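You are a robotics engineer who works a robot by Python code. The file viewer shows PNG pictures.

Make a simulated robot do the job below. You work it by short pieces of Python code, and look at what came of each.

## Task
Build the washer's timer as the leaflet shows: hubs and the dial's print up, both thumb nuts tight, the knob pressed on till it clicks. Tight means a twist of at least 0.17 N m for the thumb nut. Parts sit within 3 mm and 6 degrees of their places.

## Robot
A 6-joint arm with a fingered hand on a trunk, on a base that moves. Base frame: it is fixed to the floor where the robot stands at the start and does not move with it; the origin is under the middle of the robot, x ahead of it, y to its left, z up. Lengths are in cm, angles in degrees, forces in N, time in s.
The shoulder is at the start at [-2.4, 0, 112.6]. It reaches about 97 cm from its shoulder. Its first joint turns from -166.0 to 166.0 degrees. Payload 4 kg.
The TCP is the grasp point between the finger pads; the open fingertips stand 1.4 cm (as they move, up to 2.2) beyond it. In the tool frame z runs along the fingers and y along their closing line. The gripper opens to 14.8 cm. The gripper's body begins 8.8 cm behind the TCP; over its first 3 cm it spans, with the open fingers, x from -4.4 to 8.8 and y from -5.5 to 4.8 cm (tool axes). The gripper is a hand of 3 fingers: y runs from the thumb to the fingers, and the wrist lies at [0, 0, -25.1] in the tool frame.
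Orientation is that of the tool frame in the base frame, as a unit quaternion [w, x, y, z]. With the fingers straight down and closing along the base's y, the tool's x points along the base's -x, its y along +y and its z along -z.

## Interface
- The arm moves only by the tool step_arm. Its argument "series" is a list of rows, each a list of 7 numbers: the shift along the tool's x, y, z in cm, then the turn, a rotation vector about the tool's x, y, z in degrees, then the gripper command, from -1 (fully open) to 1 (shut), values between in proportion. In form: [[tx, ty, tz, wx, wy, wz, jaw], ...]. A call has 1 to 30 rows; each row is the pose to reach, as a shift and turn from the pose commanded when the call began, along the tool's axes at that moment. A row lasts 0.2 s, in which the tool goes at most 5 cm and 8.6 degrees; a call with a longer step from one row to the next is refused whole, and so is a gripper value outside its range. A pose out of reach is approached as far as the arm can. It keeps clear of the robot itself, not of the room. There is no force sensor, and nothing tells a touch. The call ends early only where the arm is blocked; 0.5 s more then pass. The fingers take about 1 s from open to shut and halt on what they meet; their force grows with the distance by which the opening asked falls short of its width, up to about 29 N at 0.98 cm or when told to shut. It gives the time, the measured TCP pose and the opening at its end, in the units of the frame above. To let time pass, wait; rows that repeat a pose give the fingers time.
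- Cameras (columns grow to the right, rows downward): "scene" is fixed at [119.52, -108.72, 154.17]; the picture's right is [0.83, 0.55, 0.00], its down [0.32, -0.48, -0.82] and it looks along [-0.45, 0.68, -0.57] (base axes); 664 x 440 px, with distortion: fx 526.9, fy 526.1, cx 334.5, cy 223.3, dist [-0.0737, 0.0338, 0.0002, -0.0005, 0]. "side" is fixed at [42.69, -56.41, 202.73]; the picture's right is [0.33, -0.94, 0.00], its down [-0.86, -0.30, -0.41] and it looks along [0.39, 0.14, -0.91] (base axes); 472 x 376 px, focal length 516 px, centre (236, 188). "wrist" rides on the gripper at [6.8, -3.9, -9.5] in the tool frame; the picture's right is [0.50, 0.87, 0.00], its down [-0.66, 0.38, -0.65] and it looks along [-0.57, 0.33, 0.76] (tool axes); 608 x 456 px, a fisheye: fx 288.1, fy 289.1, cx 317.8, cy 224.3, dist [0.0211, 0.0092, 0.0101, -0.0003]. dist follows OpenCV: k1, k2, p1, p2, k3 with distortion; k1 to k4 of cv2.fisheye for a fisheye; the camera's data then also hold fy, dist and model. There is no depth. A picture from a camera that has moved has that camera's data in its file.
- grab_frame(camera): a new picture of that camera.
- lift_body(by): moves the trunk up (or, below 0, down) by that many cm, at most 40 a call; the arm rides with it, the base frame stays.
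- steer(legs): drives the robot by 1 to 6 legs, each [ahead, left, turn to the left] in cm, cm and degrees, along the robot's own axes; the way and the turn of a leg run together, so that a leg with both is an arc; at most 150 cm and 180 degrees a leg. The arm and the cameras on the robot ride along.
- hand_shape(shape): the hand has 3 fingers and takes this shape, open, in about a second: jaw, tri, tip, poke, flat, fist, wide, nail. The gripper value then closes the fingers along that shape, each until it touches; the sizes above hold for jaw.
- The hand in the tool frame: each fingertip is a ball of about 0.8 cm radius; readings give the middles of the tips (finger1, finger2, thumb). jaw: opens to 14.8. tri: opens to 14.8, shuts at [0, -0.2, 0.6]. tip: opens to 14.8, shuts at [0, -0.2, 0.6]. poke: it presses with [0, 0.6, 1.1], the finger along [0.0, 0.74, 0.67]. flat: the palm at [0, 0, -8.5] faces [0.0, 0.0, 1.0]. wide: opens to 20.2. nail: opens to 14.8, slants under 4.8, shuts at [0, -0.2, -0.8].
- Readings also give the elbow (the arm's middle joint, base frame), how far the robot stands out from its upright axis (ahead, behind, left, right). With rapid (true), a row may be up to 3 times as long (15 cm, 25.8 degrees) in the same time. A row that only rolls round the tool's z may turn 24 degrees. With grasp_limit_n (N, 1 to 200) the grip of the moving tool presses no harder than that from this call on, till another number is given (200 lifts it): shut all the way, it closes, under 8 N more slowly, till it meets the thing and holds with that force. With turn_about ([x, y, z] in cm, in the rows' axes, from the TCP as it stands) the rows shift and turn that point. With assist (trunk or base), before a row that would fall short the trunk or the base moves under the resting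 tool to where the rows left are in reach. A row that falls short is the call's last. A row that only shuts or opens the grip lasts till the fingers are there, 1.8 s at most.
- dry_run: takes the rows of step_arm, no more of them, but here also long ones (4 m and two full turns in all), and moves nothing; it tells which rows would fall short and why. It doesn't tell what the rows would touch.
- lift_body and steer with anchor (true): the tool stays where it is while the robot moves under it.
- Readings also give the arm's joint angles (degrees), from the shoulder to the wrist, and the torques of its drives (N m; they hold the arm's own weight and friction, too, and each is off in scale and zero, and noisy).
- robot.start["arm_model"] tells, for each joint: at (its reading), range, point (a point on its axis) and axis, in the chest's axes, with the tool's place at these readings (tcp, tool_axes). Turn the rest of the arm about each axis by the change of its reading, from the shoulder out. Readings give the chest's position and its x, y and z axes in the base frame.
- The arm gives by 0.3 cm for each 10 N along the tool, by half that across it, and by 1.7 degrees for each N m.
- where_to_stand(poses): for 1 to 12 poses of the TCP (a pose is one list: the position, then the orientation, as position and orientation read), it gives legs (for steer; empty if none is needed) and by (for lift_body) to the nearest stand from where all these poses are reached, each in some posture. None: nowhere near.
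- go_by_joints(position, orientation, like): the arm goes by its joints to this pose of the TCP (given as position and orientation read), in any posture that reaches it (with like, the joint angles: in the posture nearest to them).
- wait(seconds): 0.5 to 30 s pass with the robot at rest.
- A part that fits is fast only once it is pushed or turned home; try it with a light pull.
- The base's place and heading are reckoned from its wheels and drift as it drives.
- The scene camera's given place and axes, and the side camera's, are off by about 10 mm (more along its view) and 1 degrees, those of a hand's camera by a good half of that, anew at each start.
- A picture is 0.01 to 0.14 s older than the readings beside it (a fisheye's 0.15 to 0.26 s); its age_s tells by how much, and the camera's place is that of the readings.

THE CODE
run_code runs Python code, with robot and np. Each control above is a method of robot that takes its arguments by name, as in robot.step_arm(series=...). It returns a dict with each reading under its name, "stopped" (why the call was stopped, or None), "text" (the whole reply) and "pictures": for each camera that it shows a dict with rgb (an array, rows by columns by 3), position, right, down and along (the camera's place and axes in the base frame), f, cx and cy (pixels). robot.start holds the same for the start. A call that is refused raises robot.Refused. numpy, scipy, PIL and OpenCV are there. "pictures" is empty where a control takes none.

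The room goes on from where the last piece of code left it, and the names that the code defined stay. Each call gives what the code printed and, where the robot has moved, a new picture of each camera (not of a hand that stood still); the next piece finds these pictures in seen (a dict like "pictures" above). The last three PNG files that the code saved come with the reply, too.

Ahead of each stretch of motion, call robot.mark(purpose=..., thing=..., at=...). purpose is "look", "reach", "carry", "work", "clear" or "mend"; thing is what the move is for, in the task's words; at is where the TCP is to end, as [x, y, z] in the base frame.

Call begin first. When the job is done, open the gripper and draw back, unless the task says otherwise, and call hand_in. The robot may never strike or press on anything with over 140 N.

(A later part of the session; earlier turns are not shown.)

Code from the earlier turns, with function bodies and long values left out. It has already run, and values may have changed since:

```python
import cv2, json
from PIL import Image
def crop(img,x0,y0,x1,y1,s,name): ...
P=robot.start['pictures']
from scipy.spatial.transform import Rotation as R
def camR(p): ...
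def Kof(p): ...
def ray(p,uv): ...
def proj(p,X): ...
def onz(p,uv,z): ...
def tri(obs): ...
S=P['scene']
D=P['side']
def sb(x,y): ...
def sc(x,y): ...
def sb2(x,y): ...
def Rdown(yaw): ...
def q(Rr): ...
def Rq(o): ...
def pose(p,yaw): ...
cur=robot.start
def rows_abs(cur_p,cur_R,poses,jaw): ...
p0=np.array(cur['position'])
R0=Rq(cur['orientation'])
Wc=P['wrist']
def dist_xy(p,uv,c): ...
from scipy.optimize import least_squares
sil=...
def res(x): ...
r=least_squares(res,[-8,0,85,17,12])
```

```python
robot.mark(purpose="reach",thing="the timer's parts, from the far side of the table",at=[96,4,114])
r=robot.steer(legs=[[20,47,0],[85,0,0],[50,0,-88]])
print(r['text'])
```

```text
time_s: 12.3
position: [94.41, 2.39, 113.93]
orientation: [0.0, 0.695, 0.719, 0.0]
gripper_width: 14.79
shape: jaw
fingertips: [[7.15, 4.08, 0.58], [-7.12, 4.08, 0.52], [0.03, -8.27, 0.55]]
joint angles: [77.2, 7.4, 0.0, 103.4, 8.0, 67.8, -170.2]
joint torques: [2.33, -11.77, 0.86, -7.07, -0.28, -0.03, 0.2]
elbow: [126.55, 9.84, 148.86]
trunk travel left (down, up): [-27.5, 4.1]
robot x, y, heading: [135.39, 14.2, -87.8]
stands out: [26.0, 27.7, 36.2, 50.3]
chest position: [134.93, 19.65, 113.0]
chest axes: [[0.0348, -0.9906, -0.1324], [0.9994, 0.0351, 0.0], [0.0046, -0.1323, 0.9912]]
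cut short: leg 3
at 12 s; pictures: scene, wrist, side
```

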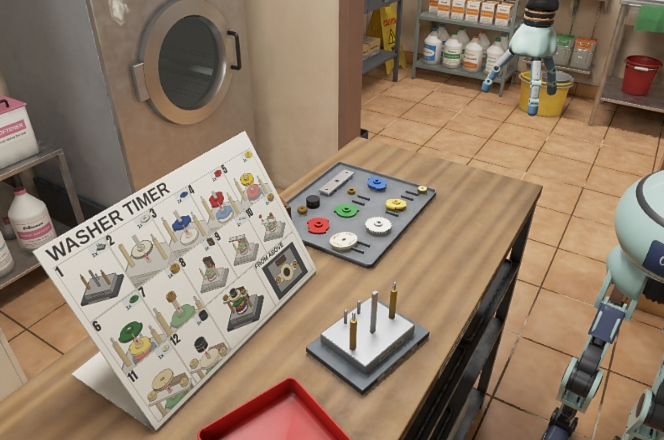

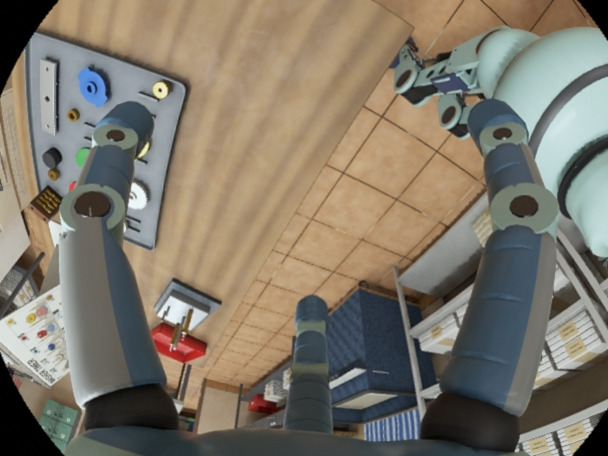

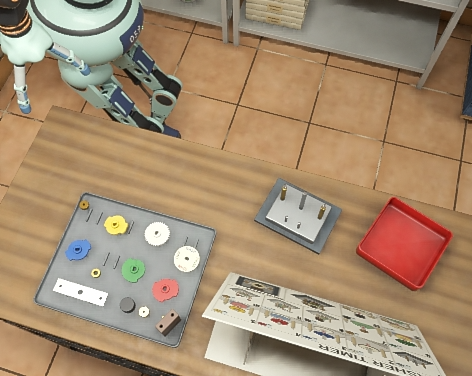

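```python
print(r['stopped'], r.keys())
W1=seen['wrist'];S1=seen['scene'];D1=seen['side']
for z in [86,87]:
    print(z,onz(W1,[(414,27),(350,130),(290,215),(250,290)],z).round(1).tolist(), onz(W1,[(162,89),(91,85),(48,98)],z+2).round(1).tolist())
crop(S1['rgb'],520,160,664,440,4,'a.png')
crop(D1['rgb'],0,0,220,160,5,'b.png')
crop(W1['rgb'],0,20,240,400,3,'c.png')
```

```text
None dict_keys(['stopped', 'text', 'time_s', 'position', 'orientation', 'gripper_width', 'shape', 'fingertips', 'joint angles', 'joint torques', 'elbow', 'trunk travel left (down, up)', 'robot x, y, heading', 'stands out', 'chest position', 'chest axes', 'cut short', 'pictures'])
86 [[100.7, 14.5, 86.0], [102.2, -1.7, 86.0], [102.5, -19.4, 86.0], [104.9, -43.1, 86.0]] [[76.9, -8.2, 88.0], [65.7, -12.2, 88.0], [57.4, -17.5, 88.0]]
87 [[100.4, 14.3, 87.0], [101.9, -1.5, 87.0], [102.1, -18.6, 87.0], [104.5, -41.7, 87.0]] [[77.3, -7.7, 89.0], [66.4, -11.6, 89.0], [58.3, -16.8, 89.0]]
at 12 s; pictures: a.png, b.png, c.png
```

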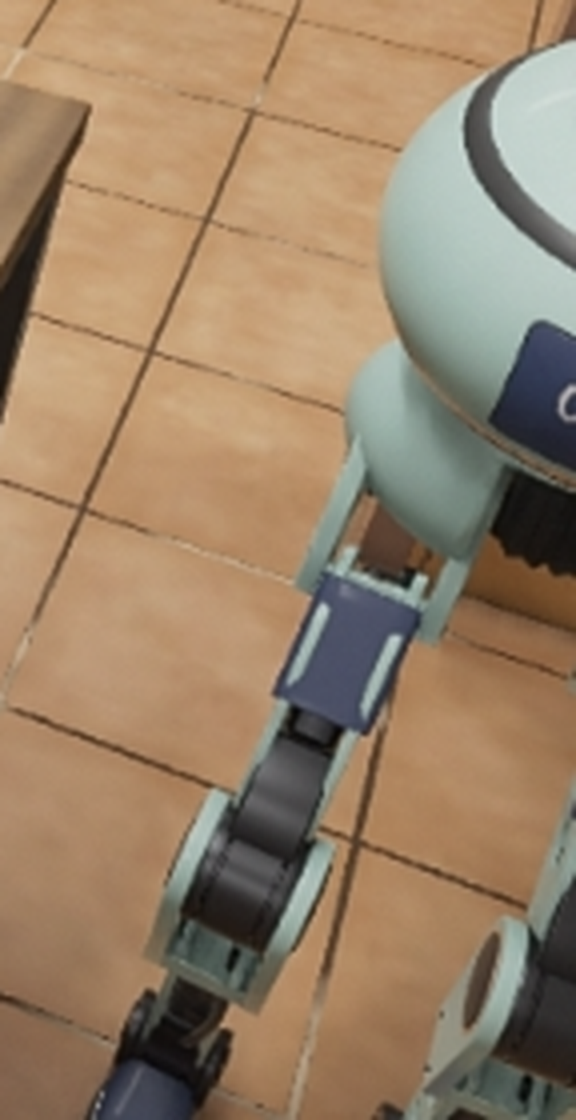

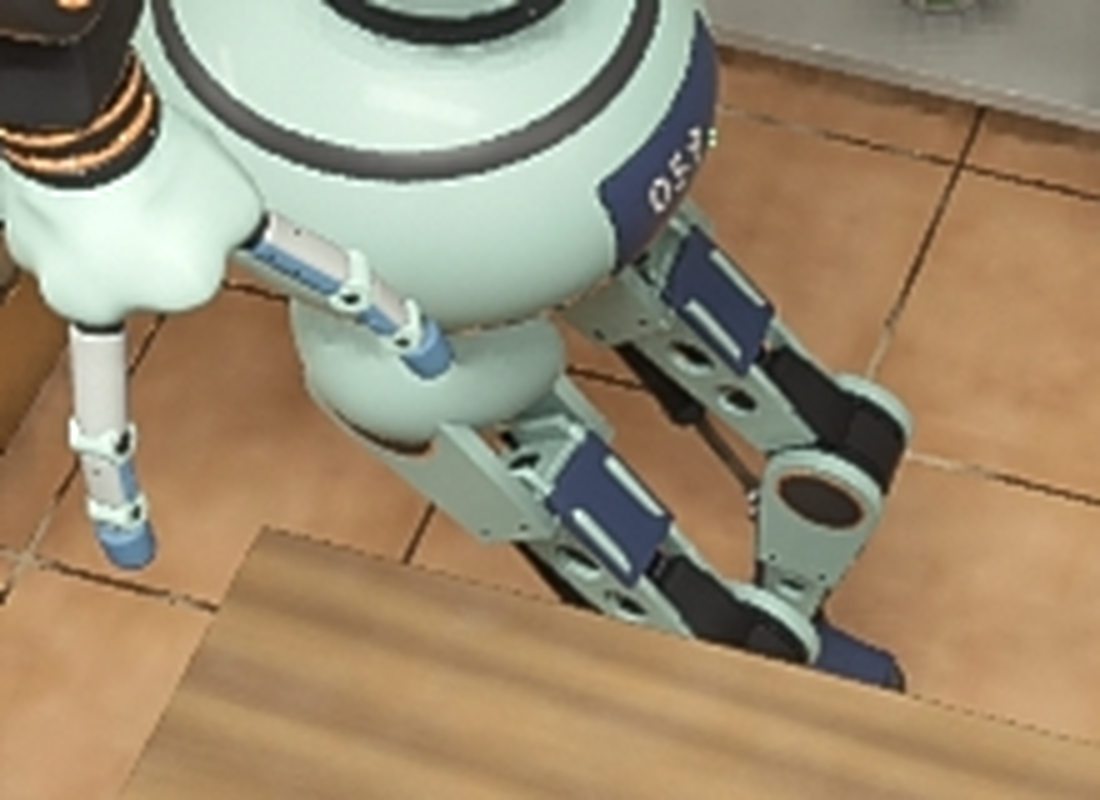

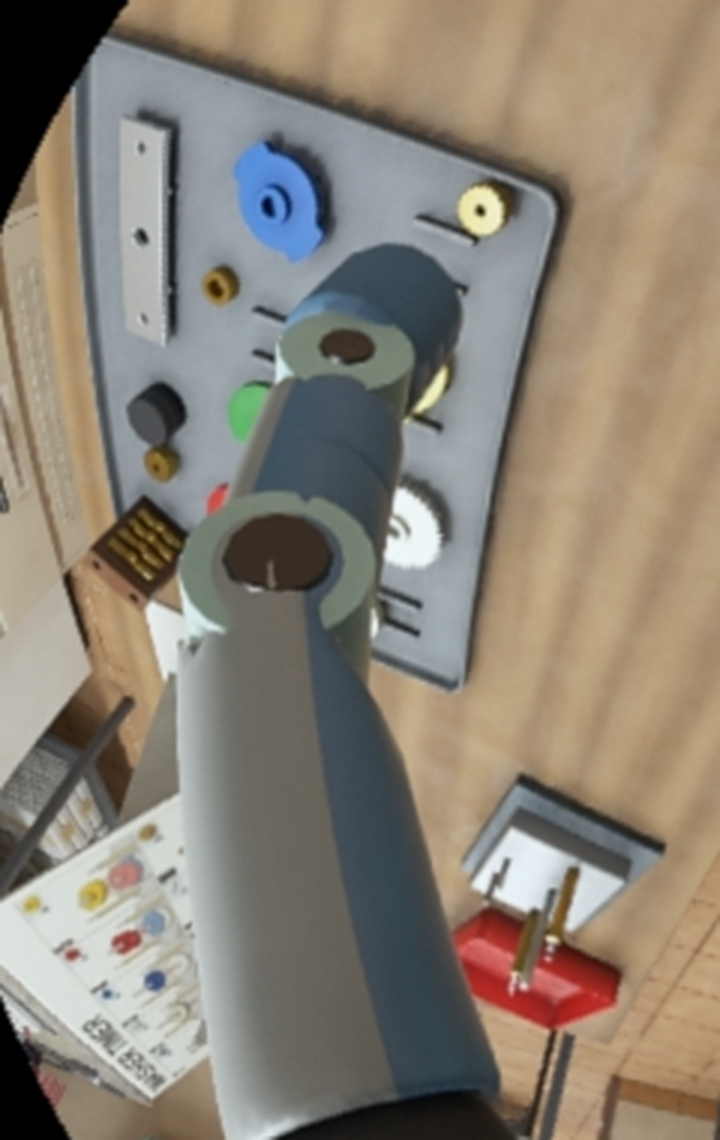

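```python
print('thigh',tri([(S1,(594.3,306)),(D1,(97,107.8))]))
print('pad',tri([(S1,(520+277/4,160+692/4)),(D1,(633/5,583/5))]),tri([(S1,(520+367/4,160+730/4)),(D1,(668/5,520/5))]))
print('tips',tri([(S1,(532,111)),(D1,(430/5,355/5))]),tri([(S1,(551,90)),(D1,(128/5,548/5))]),tri([(S1,(488,85)),(D1,(128/5,548/5))]))
p1=np.array(r['position']);R1=Rq(r['orientation']); print(p1+R1.apply(r['fingertips']))
sil=[(S1,[(520+380/4,160+230/4),(520+400/4,160+150/4),(520+460/4,160+85/4),(520+400/4,160+330/4),(520+460/4,160+410/4)]),(D1,[(135/5,20/5),(200/5,175/5),(300/5,290/5),(460/5,330/5),(600/5,280/5),(718/5,90/5)])]
rr=least_squares(res,[135,24,82,17,12]); print(rr.x,np.round(rr.fun,1))
print(onz(S1,[(543,185),(470,315),(400,439)],86.3),onz(D1,[(52,105),(471,215)],86.3))
```

```text
thigh (array([121.50047396,  22.51528148,  49.96594048]), [[-1.0, 0.4], [-0.2, -0.8]])
pad (array([122.47030528,  11.98254803,  48.66382682]), [[-1.8, 0.7], [-0.3, -1.4]]) (array([128.39778458,  12.03010515,  48.26869556]), [[-2.2, 0.9], [-0.4, -1.7]])
tips (array([ 97.36852479,  -3.1856249 , 112.26137746]), [[-2.1, 1.3], [-0.5, -2.2]]) (array([ 92.47010776,  11.30908444, 108.20548802]), [[-27.5, 13.7], [-4.0, -29.9]]) (array([ 84.72046605,   4.513673  , 112.54233577]), [[-3.7, 2.3], [-1.2, -4.5]])
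[[ 98.24500409   9.67434236 113.35      ]
 [ 98.72927759  -4.587438   113.41      ]
 [ 86.14374549   2.13932807 113.38      ]]
[135.14180779  23.05843147  83.31825359  16.80695607  14.89962753] [-0.1  0.2 -0.2 -0.3 -0.7  0.3 -0.7  0.5  0.7  0.3 -0. ]
[[100.36154751  16.55422593  86.3       ]
 [102.12430125 -38.01812789  86.3       ]
 [103.2572788  -67.25226468  86.3       ]] [[ 99.3857768   15.29713743  86.3       ]
 [104.43937659 -95.10258803  86.3       ]]
at 12 s; pictures: none, as the robot has not moved
```

```python
robot.mark(purpose="reach",thing="the timer's parts and base",at=[84,-47,114])
r=robot.steer(legs=[[49.3,-12.2,0]])
print(r['text'])
```

```text
time_s: 18.9
position: [87.95, -27.63, 114.01]
orientation: [0.0, 0.697, 0.717, 0.0]
gripper_width: 14.79
shape: jaw
fingertips: [[7.15, 4.08, 0.58], [-7.12, 4.08, 0.52], [0.03, -8.27, 0.55]]
joint angles: [77.2, 7.4, 0.0, 103.4, 8.0, 67.7, -170.1]
joint torques: [2.59, -11.47, 0.71, -7.09, -0.19, 0.01, 0.14]
elbow: [120.86, -20.44, 148.71]
trunk travel left (down, up): [-27.5, 4.1]
robot x, y, heading: [128.58, -15.82, -88.4]
stands out: [26.0, 27.8, 36.2, 50.3]
chest position: [128.91, -10.59, 113.04]
chest axes: [[0.0265, -0.9909, -0.1318], [0.9996, 0.0268, 0.0], [0.0035, -0.1318, 0.9913]]
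stopped in leg 1: the robot was blocked (the scanner: something stands in the base's way); the commanded pose is now the measured one
at 19 s; pictures: scene, wrist, side
```

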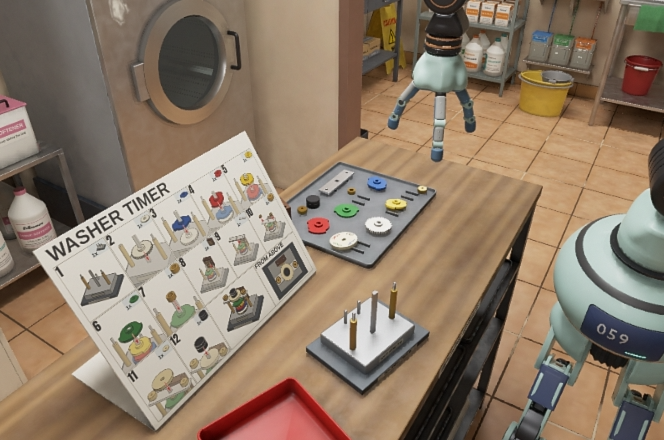

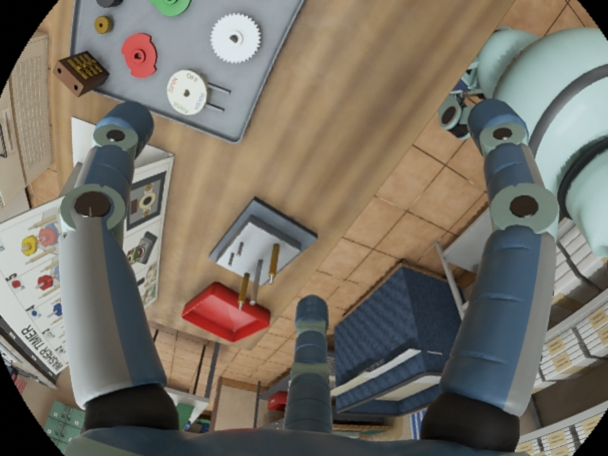

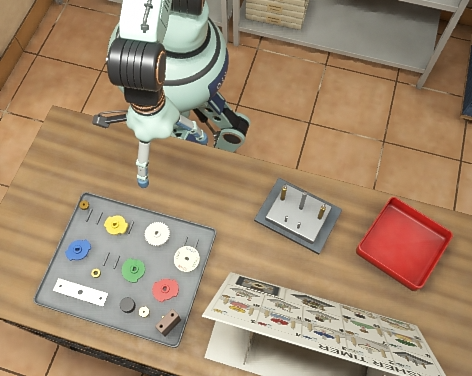

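```python
W2=seen['wrist'];S2=seen['scene'];D2=seen['side']; r2=r
crop(W2['rgb'],45,0,275,130,6,'a.png')
crop(W2['rgb'],200,190,330,320,8,'b.png')
crop(W2['rgb'],0,160,180,400,5,'c.png')
for k,uv,z in [('wheel',(235,37),89),('dial',(186,92),88.5),('red',(139,55),88.3),('nut2',(103,23),88.5),('sw',(68,78),93),('shaft',(254,303),99.4)]:
    print(k,onz(W2,uv,z).round(1))
p0=np.array(r['position']);R0=Rq(r['orientation'])
for name,pt in [('bridge',[57.6,-17,88.3]),('knob',[58.3,-28,89]),('nut2',[58,-32,88.5]),('sw',[55.5,-37,92])]:
    rr=robot.dry_run(series=rows_abs(p0,R0,[([75,-25,105],Rdown(-88)),(pt,Rdown(-88))],-1)); print(name,rr['text'],'\n')
```

```text
wheel [ 77.1 -27.5  89. ]
dial [ 74.  -36.6  88.5]
red [ 66.  -34.6  88.3]
nut2 [ 59.5 -32.4  88.5]
sw [ 58.9 -39.1  93. ]
shaft [ 94.7 -57.1  99.4]
bridge would fall short: row 1, 2 (row 1: joint 6 at its end (1 is at the shoulder); short by 6.1 cm and 1.0 degrees; the last pose is in reach with the trunk moved by -10.0 cm; with assist the robot looks for a place from which the rows are in reach)
fingertips at the last pose, as now bent (base frame): [[61.6, -9.7, 87.7], [62.0, -23.9, 87.7], [49.5, -17.2, 87.7]] 

knob would fall short: row 1, 2 (row 1: joint 6 at its end (1 is at the shoulder); short by 6.1 cm and 1.0 degrees; another posture of the arm reaches the last pose; with assist the robot looks for a place from which the rows are in reach)
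fingertips at the last pose, as now bent (base frame): [[62.3, -20.7, 88.4], [62.7, -34.9, 88.4], [50.2, -28.2, 88.4]] 

nut2 would fall short: row 1, 2 (row 1: joint 6 at its end (1 is at the shoulder); short by 6.1 cm and 1.0 degrees; no clear posture reaches the last pose from here; it does with the base 0.0 cm ahead and -10.0 to the left; it does with the tool turned by [0.0, 15.0, 0.0] degrees about the base axes; with assist the robot looks for a place from which the rows are in reach)
fingertips at the last pose, as now bent (base frame): [[61.9, -24.7, 87.9], [62.4, -38.9, 87.9], [49.9, -32.2, 87.9]] 

sw would fall short: row 1, 2 (row 1: joint 6 at its end (1 is at the shoulder); short by 6.1 cm and 1.0 degrees; no clear posture reaches the last pose from here; it does with the base 0.0 cm ahead and -20.0 to the left; it does with the tool turned by [-1.0, 30.0, 0.0] degrees about the base axes; with assist the robot looks for a place from which the rows are in reach)
fingertips at the last pose, as now bent (base frame): [[59.4, -29.7, 91.4], [59.9, -43.9, 91.4], [47.4, -37.2, 91.4]]
at 19 s; pictures: scene, wrist, side, a.png, b.png, c.png
```

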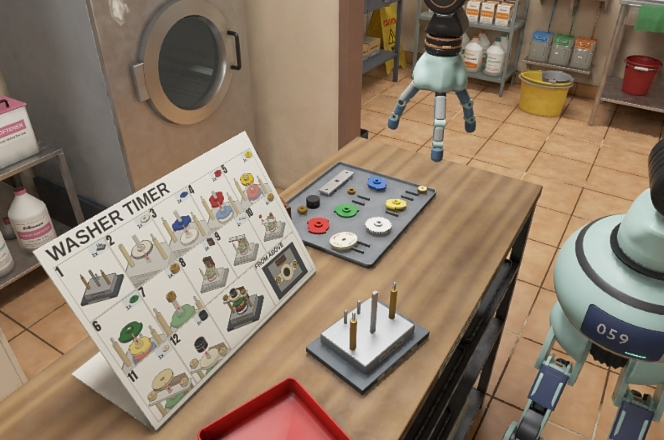

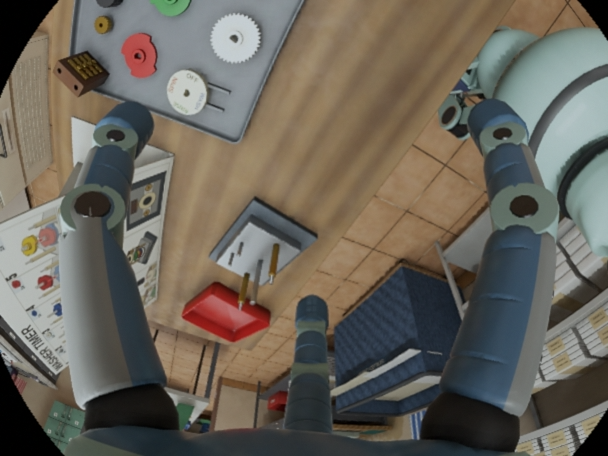

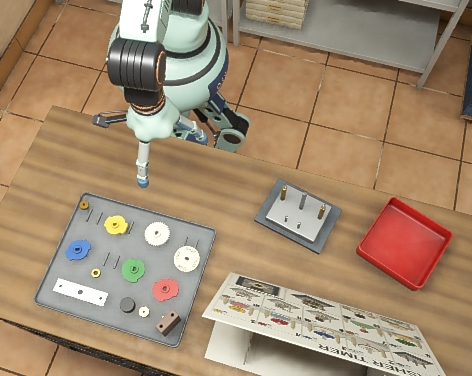

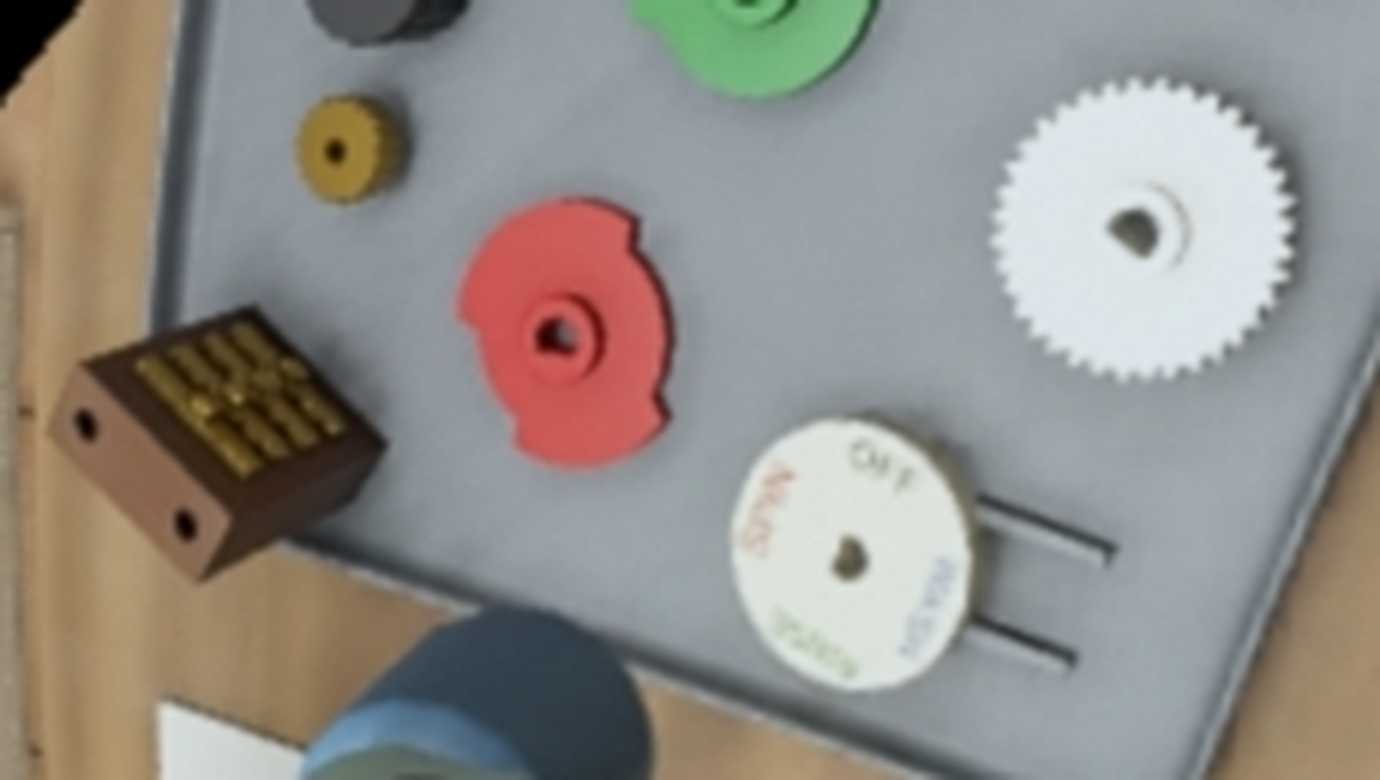

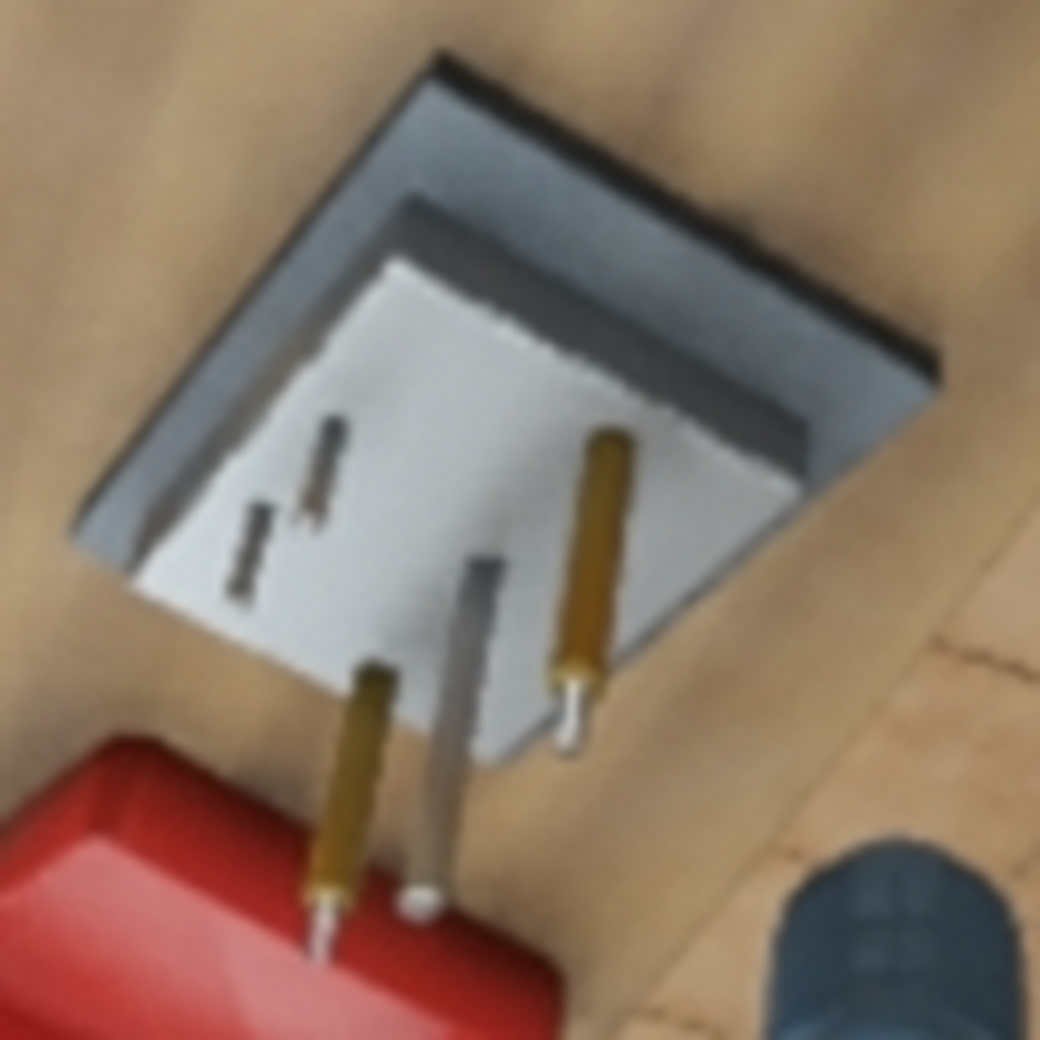

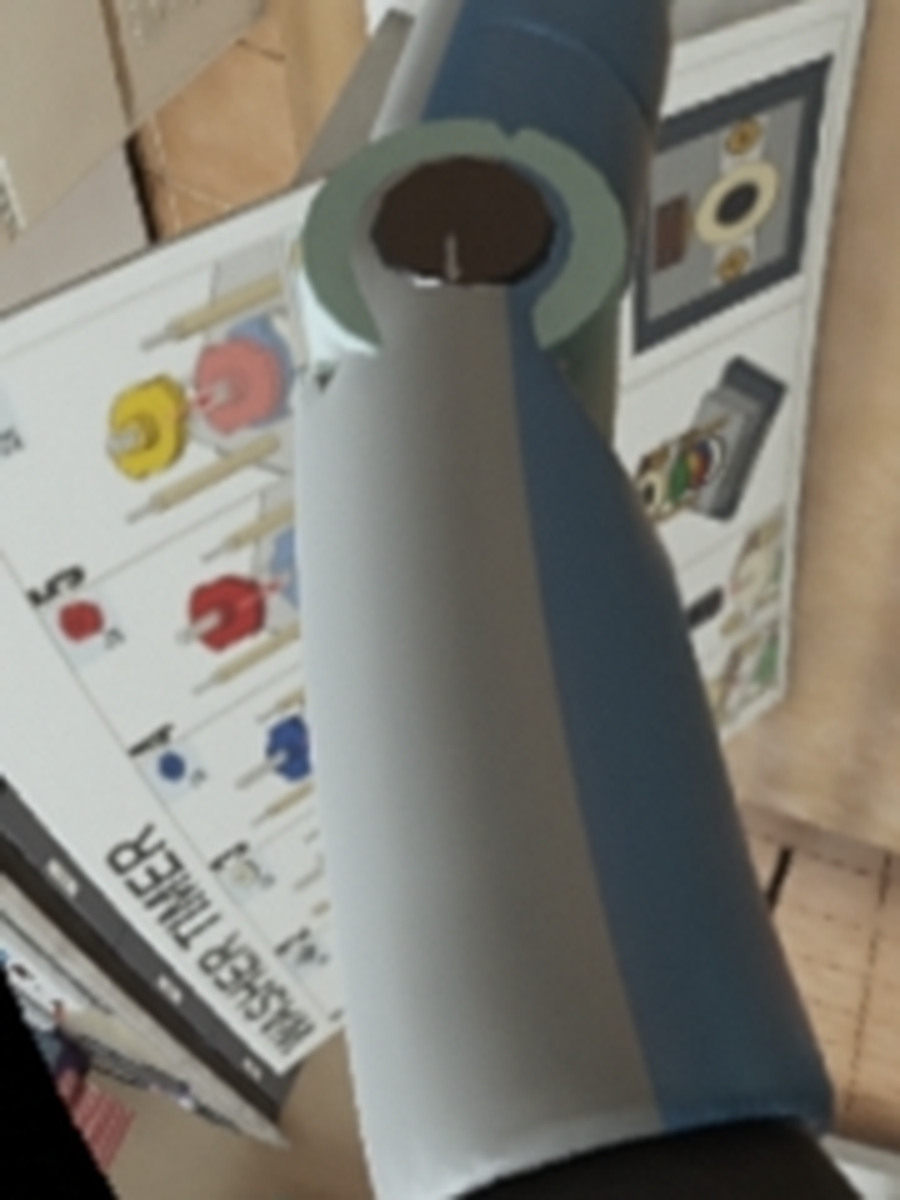

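```python
robot.mark(purpose="reach",thing="the timer's parts and base",at=[88.3,-37.6,114])
r=robot.steer(legs=[[10,0.15,0]])
print(r['text'])
```

```text
time_s: 23.1
position: [88.21, -33.27, 113.87]
orientation: [0.0, 0.697, 0.717, 0.0]
gripper_width: 14.79
shape: jaw
fingertips: [[7.15, 4.08, 0.58], [-7.12, 4.08, 0.52], [0.03, -8.27, 0.55]]
joint angles: [77.2, 7.4, 0.0, 103.4, 8.0, 67.8, -170.1]
joint torques: [2.39, -11.43, 0.69, -7.16, -0.24, 0.0, 0.16]
elbow: [120.9, -26.15, 148.5]
trunk travel left (down, up): [-27.5, 4.1]
robot x, y, heading: [129.22, -21.45, -88.4]
stands out: [26.0, 27.8, 36.2, 50.3]
chest position: [129.06, -16.32, 112.99]
chest axes: [[0.0262, -0.9909, -0.1319], [0.9997, 0.0264, 0.0], [0.0035, -0.1318, 0.9913]]
stopped in leg 1: the robot was blocked (the scanner: something stands in the base's way); the commanded pose is now the measured one
at 23 s; pictures: scene, wrist, side
```

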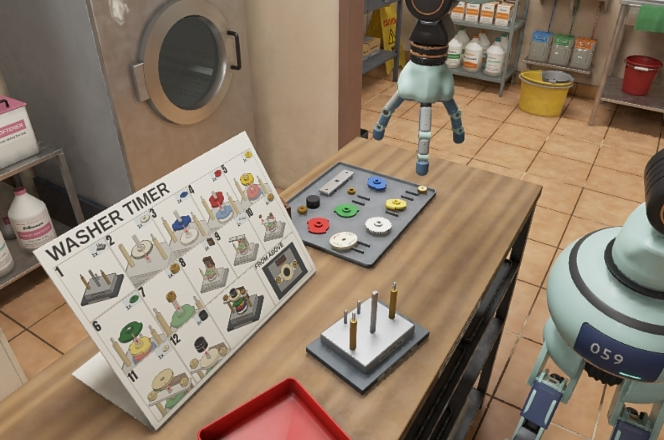

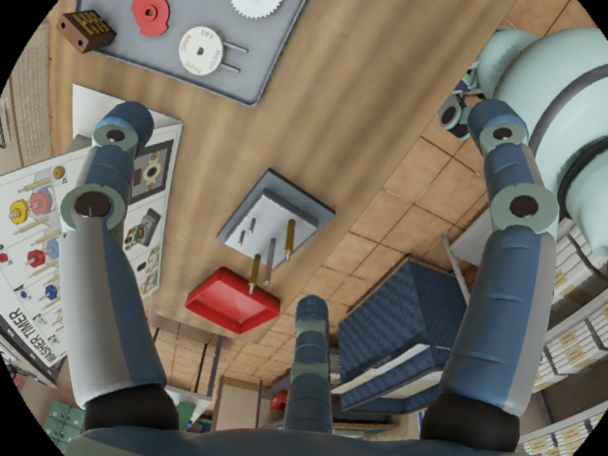

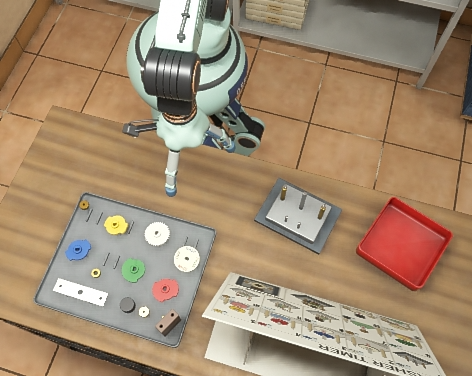

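```python
W3=seen['wrist'];S3=seen['scene'];D3=seen['side']; r3=r
AM=robot.start['arm_model']
chestP=np.array(r['chest position']);chestR=np.array(r['chest axes']).T
def fk(qd):
    T=np.eye(4)
    for i in range(7):
        ax=np.array(AM['axis'][i]); 
        if np.linalg.norm(ax)<.5: continue
        Rr=R.from_rotvec(ax/np.linalg.norm(ax)*np.radians(qd[i]-AM['at'][i])).as_matrix(); pt=np.array(AM['point'][i])
        M=np.eye(4);M[:3,:3]=Rr;M[:3,3]=pt-Rr@pt;T=T@M
    p=T[:3,:3]@np.array(AM['tcp'])+T[:3,3]; Rm=T[:3,:3]@np.array(AM['tool_axes']).T
    return chestP+chestR@p, R.from_matrix(chestR@Rm)
IDX=[0,1,3,4,5,6]
def ik(p,Rr,q0):
    q0=np.array(q0,float)
    def f(x):
        qq=q0.copy();qq[IDX]=x;pp,RR=fk(qq);return np.r_[pp-p,(RR.inv()*Rr).as_rotvec()*30]
    s=least_squares(f,q0[IDX]);qq=q0.copy();qq[IDX]=s.x;return qq,np.linalg.norm(s.fun)
print(fk(r['joint angles'])[0],r['position'])
qq=r['joint angles']
for pt in [[93,-57,104],[93,-57,92],[77,-27,89],[66,-12,89],[59,-31.5,89],[58.5,-16,88]]:
    o=ik(np.array(pt),Rdown(-150),qq);print(pt,o[0].round(0),round(o[1],2))
crop(W3['rgb'],230,205,310,305,12,'b.png')
crop(S3['rgb'],340,278,410,356,14,'a.png')
```

```text
[ 88.333674   -33.33570894 113.96339258] [88.21, -33.27, 113.87]
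[93, -57, 104] [ 47.  23.   0.  94.   7.  59. -79.] 0.0
[93, -57, 92] [ 46.  32.   0.  99.   8.  43. -80.] 0.0
[77, -27, 89] [  83.   41.    0.   99.   12.   40. -121.] 0.0
[66, -12, 89] [  98.   57.    0.   69.    9.   56. -132.] 0.0
[59, -31.5, 89] [  82.   72.    0.   33.    8.   74. -112.] 0.0
[58.5, -16, 88] [  94.   72.    0.   37.    8.   71. -125.] 0.0
at 23 s; pictures: b.png, a.png
```

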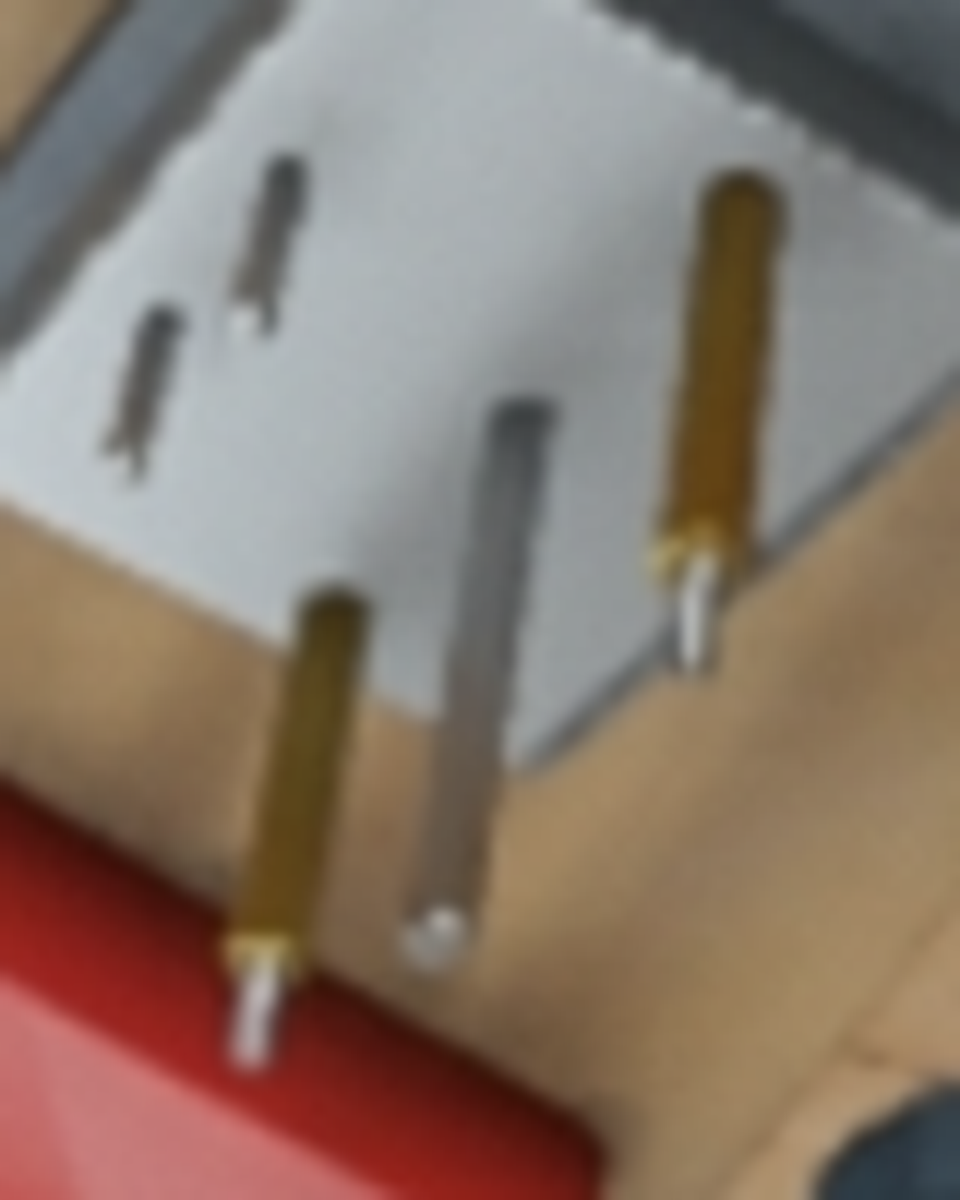

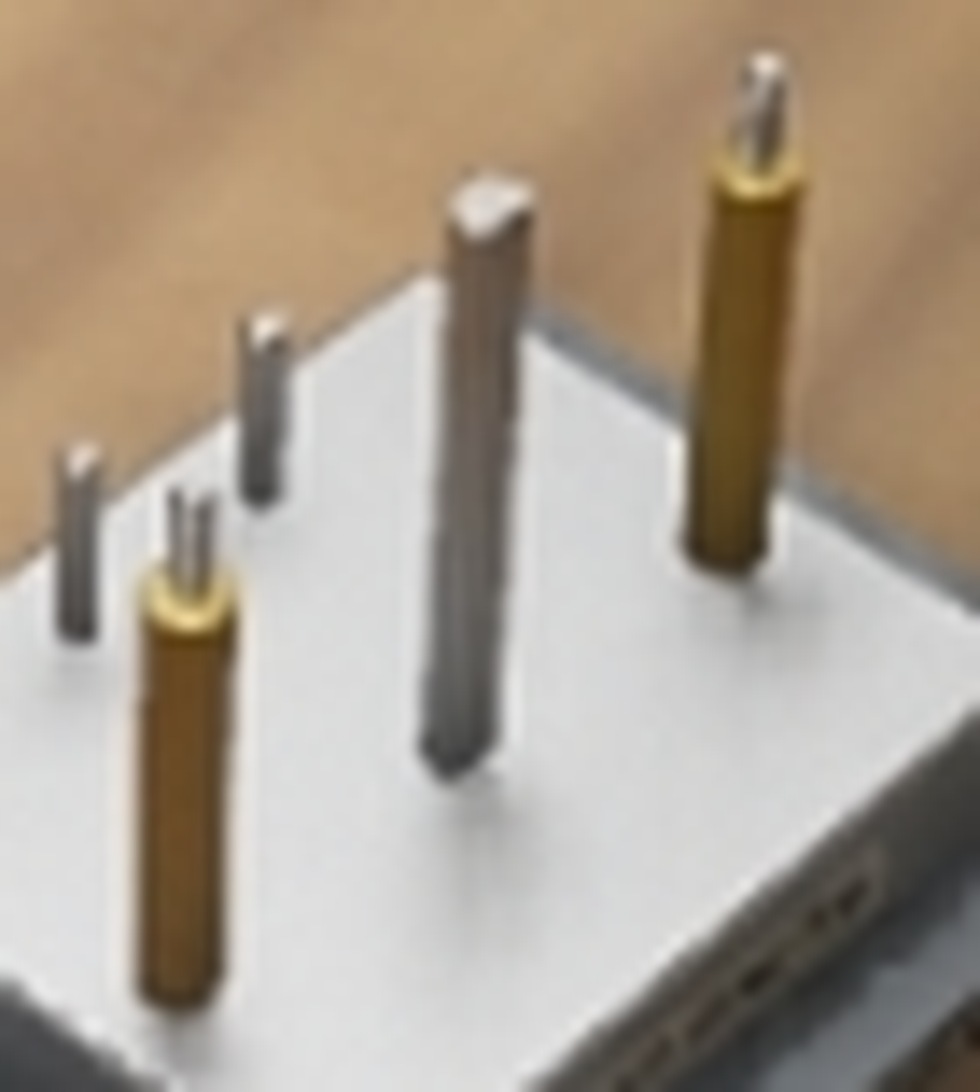

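```python
def rect(p,c,z,half,px=40,interp=cv2.INTER_CUBIC):
    # top view: image right = +x, image up = +y
    n=int(2*half*px); g=(np.arange(n)+.5)/px-half
    X,Y=np.meshgrid(c[0]+g,c[1]-g); uv=proj(p,np.c_[X.ravel(),Y.ravel(),np.full(X.size,z)]).astype(np.float32)
    return cv2.remap(p['rgb'],uv[:,0].reshape(n,n),uv[:,1].reshape(n,n),interp)
def save(im,name): Image.fromarray(im).save(name)
ims=[]
for p,uv,z in [(W2,(234.3,38),90),(W2,(186.3,92.7),89.5),(W2,(137.3,56),89.3),(W1,(90,88),89.7)]:
    c=onz(p,uv,z); ims.append(rect(p,c,z,3.2,60))
row1=np.hstack(ims)
ims=[]
for uv in [(790,317),(971,470),(840,651),(315,414),(540,264),(657,533)]:
    c=onz(D,sb(*uv),88.5); ims.append(rect(D,c,88.5,3.2,40))
save(np.vstack([row1,np.hstack(ims)]),'a.png')
c=onz(S3,(340+490/14,278+205/14),99.4)
save(np.hstack([rect(S3,c,99.4,1.5,150),rect(S3,onz(S3,(340+460/14,278+745/14),90.65),90.65,1.5,150),rect(W3,onz(W3,(230+525/12,205+420/12),91.7),91.7,1.5,150)]),'b.png')
```

```text
at 23 s; pictures: a.png, b.png
```

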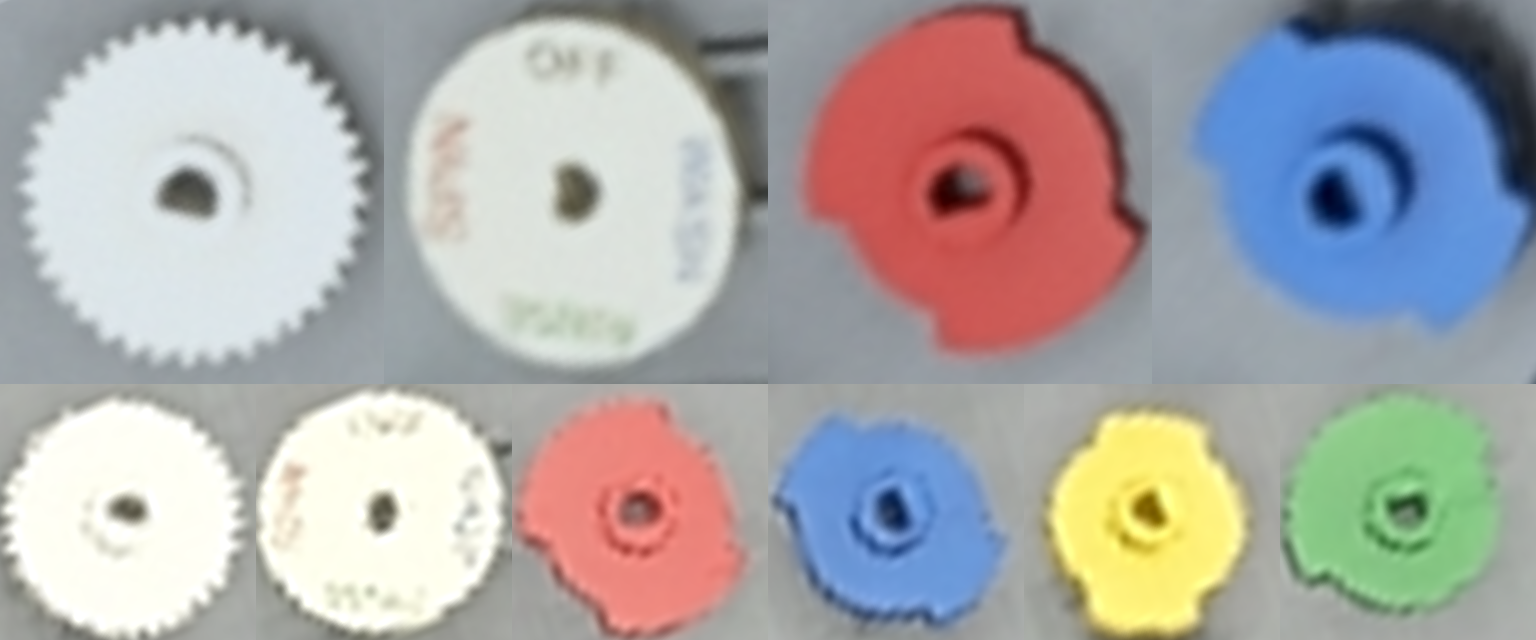

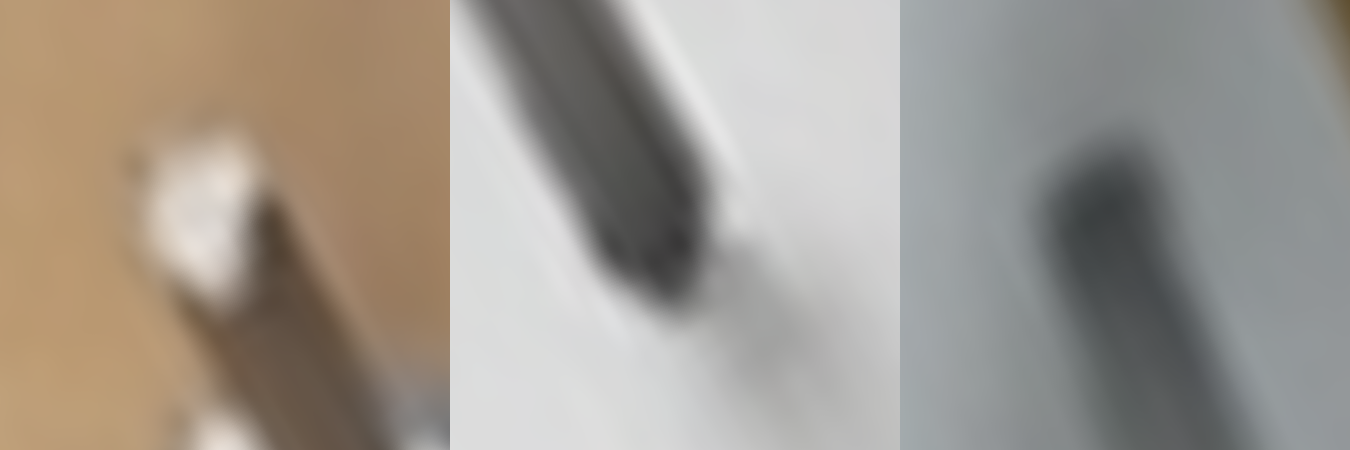

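```python
from scipy.interpolate import PchipInterpolator
class St: pass
C=St(); C.p=np.array([88.25,-33.3,113.95]); C.yaw=-88.4; C.tilt=np.zeros(2); C.jaw=-1.0; C.R=Rq(r['orientation'])
C.yaw=float(np.degrees((C.R*Rdown(0).inv()).as_rotvec()[2])); print(C.yaw); C.R=Rdown(C.yaw)
LOG=[];VIEWS=[]
def Rof(yaw,tilt): return R.from_rotvec([tilt[0],tilt[1],0],degrees=True)*Rdown(yaw)
def K(p=None,yaw=None,jaw=None,tilt=None,v=None): return dict(p=p,yaw=yaw,jaw=jaw,tilt=tilt,v=v)
def plan(keys,v=3.5,w=8.0,ease=2.0):
    st=[np.r_[C.p,C.yaw,C.tilt,C.jaw]];T=[0]
    for k in keys:
        s=st[-1].copy()
        if k['p'] is not None: s[:3]=k['p']
        if k['yaw'] is not None: s[3]=k['yaw']
        if k['tilt'] is not None: s[4:6]=k['tilt']
        if k['jaw'] is not None: s[6]=k['jaw']
        d=s-st[-1]; dt=max(np.linalg.norm(d[:3])/(k['v'] or v),np.linalg.norm(d[3:6])/w,abs(d[6])/0.4,0.3)
        st.append(s);T.append(T[-1]+dt)
    st=np.array(st);T=np.array(T)
    f=PchipInterpolator(T,st[:,[0,1,2]]) if len(T)>2 else None
    tt=np.linspace(0,T[-1],600)
    lin=np.array([np.interp(tt,T,st[:,i]) for i in range(7)]).T
    if f is not None: lin[:,:3]=f(tt)
    vv=np.array([(k['v'] or v) for k in keys])[np.clip(np.searchsorted(T,tt[1:]-1e-9)-1,0,len(keys)-1)]
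    d=np.diff(lin,axis=0); cost=np.maximum.reduce([np.linalg.norm(d[:,:3],axis=1)/vv,np.linalg.norm(d[:,3:6],axis=1)/w,abs(d[:,6])/0.4,np.full(len(d),1e-6)])
    s=np.r_[0,np.cumsum(cost)]; L=s[-1]
    e=min(ease,L); n=max(1,int(np.ceil(L+e)))
    t=np.linspace(0,n,n*50+1); vel=np.minimum(1,np.minimum(t,n-t)/max(e,1e-6)); u=np.cumsum(vel);u=u/u[-1]*L
    us=u[50::50]
    return np.array([np.interp(us,s,lin[:,i]) for i in range(7)]).T
def torows(path):
    return rows_abs(C.p,C.R,[(s[:3],Rof(s[3],s[4:6])) for s in path],np.clip(path[:,6],-1,1))
def setC(s): C.p=s[:3].copy();C.yaw=float(s[3]);C.tilt=s[4:6].copy();C.jaw=float(s[6]);C.R=Rof(C.yaw,C.tilt)
def report(r):
    e=np.array(r['position'])-C.p; eo=(Rq(r['orientation'])*C.R.inv()).as_rotvec(degrees=True)
    print('t',r['time_s'],'cmd',C.p.round(2),round(C.yaw,1),'err',e.round(2),eo.round(2),'w',r['gripper_width'],'q',r['joint angles'],'stopped',r['stopped'],{k:r[k] for k in r if 'short' in k})
    LOG.append((C.p.copy(),C.R,r))
def runpath(path,**kw):
    i=0
    while i<len(path):
        n=min(30,len(path)-i)
        while abs(path[i+n-1][3]-C.yaw)>175: n-=1
        r=robot.step_arm(series=torows(path[i:i+n]),**kw); setC(path[i+n-1]); i+=n; C.last=r
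        if r['stopped'] or any('short' in k for k in r):
            report(r); print(r['text']); raise RuntimeError('stopped')
    report(r); return r
def go(*keys,v=3.5,w=8.0,ease=2.0,**kw): return runpath(plan(list(keys),v,w,ease),**kw)
def snap(name=None,cams=('wrist','scene','side')):
    V={'name':name,'p':C.p.copy(),'R':C.R,'yaw':C.yaw,'r':C.last}
    for c in cams:
        g=robot.grab_frame(camera=c); V[c]=g['pictures'][c]
    VIEWS.append(V); return V
def jaw_for(wd): return 1-2*wd/14.8
C.last=r; V0=snap('v0')
robot.mark(purpose="reach",thing="white wheel",at=[76.5,-27,89.5])
go(K([82,-30,106],-170,jaw_for(12)))
V1=snap('v1')
go(K([76.5,-27,98],-250,jaw_for(8.5)))
V2=snap('v2')
print(C.last['fingertips'])
save(np.hstack([V1['wrist']['rgb'],V2['wrist']['rgb']]),'a.png')
```

```text
-88.37929394344773
t 26.0 cmd [ 82. -30. 106.] -170.0 err [-0.06  0.21  0.03] [-0.33 -0.14 -0.02] w 11.97 q [81.8, 19.9, 0.0, 100.8, 9.0, 58.7, -94.9] stopped None {}
t 28.8 cmd [ 76.5 -27.   98. ] -250.0 err [0.   0.23 0.02] [ 0.06 -0.32 -0.21] w 8.46 q [84.8, 32.8, 0.0, 95.2, 9.5, 51.9, -18.9] stopped None {}
[[4.46, 2.46, 0.67], [-4.43, 2.45, 0.6], [0.05, -4.97, 0.6]]
at 29 s; pictures: scene, wrist, side, a.png
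```

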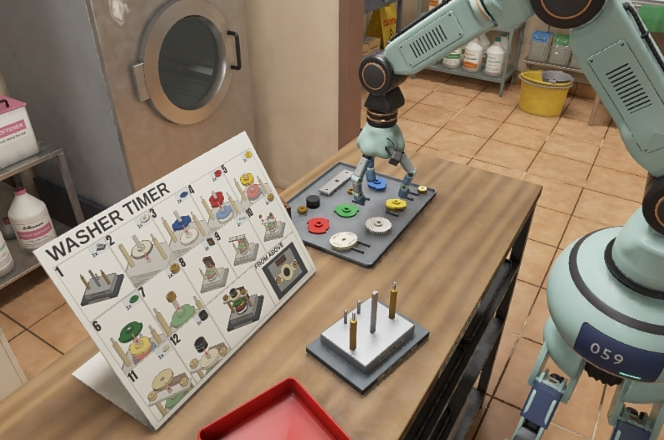

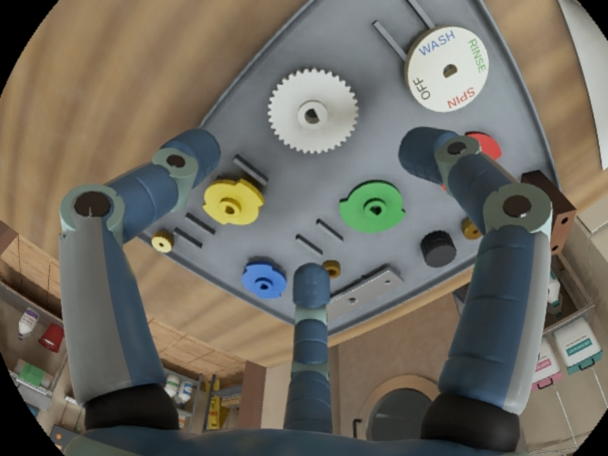

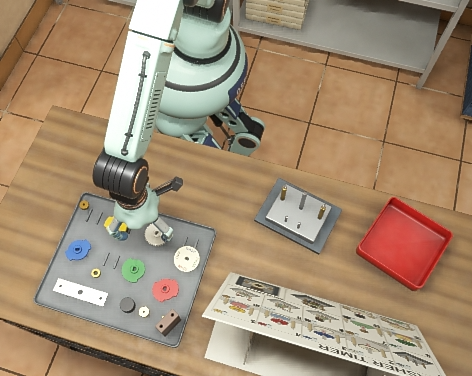

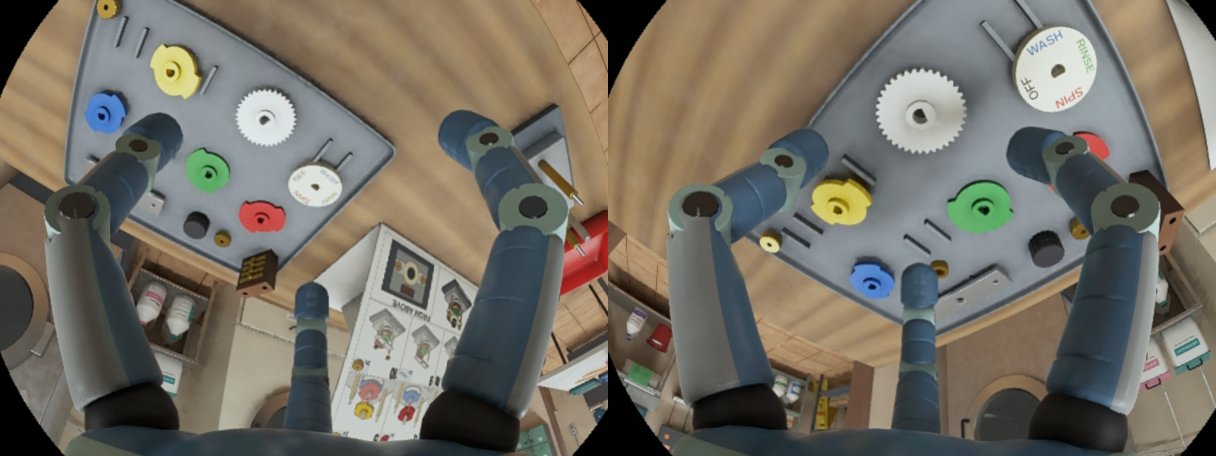

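```python
def zoom(p,x0,y0,x1,y1,s,name=None,marks=None,grid=10):
    img=p['rgb'] if isinstance(p,dict) else p
    im=cv2.resize(img[y0:y1,x0:x1],None,fx=s,fy=s,interpolation=cv2.INTER_CUBIC).copy()
    if marks is not None:
        for m,col in marks:
            for u,v in np.atleast_2d(m):
                cv2.circle(im,(int(round((u-x0+.5)*s-.5)),int(round((v-y0+.5)*s-.5))),1,col,-1)
    if name: save(im,name)
    return im
def uz(x0,y0,s): return lambda x,y:(x0+(x+.5)/s-.5,y0+(y+.5)/s-.5)
zoom(V1['wrist'],60,0,400,300,4,'a.png')
zoom(V2['wrist'],140,0,580,330,3.5,'b.png')
zoom(V0['wrist'],50,0,340,300,4,'c.png');
```

```text
at 29 s; pictures: a.png, b.png, c.png
```

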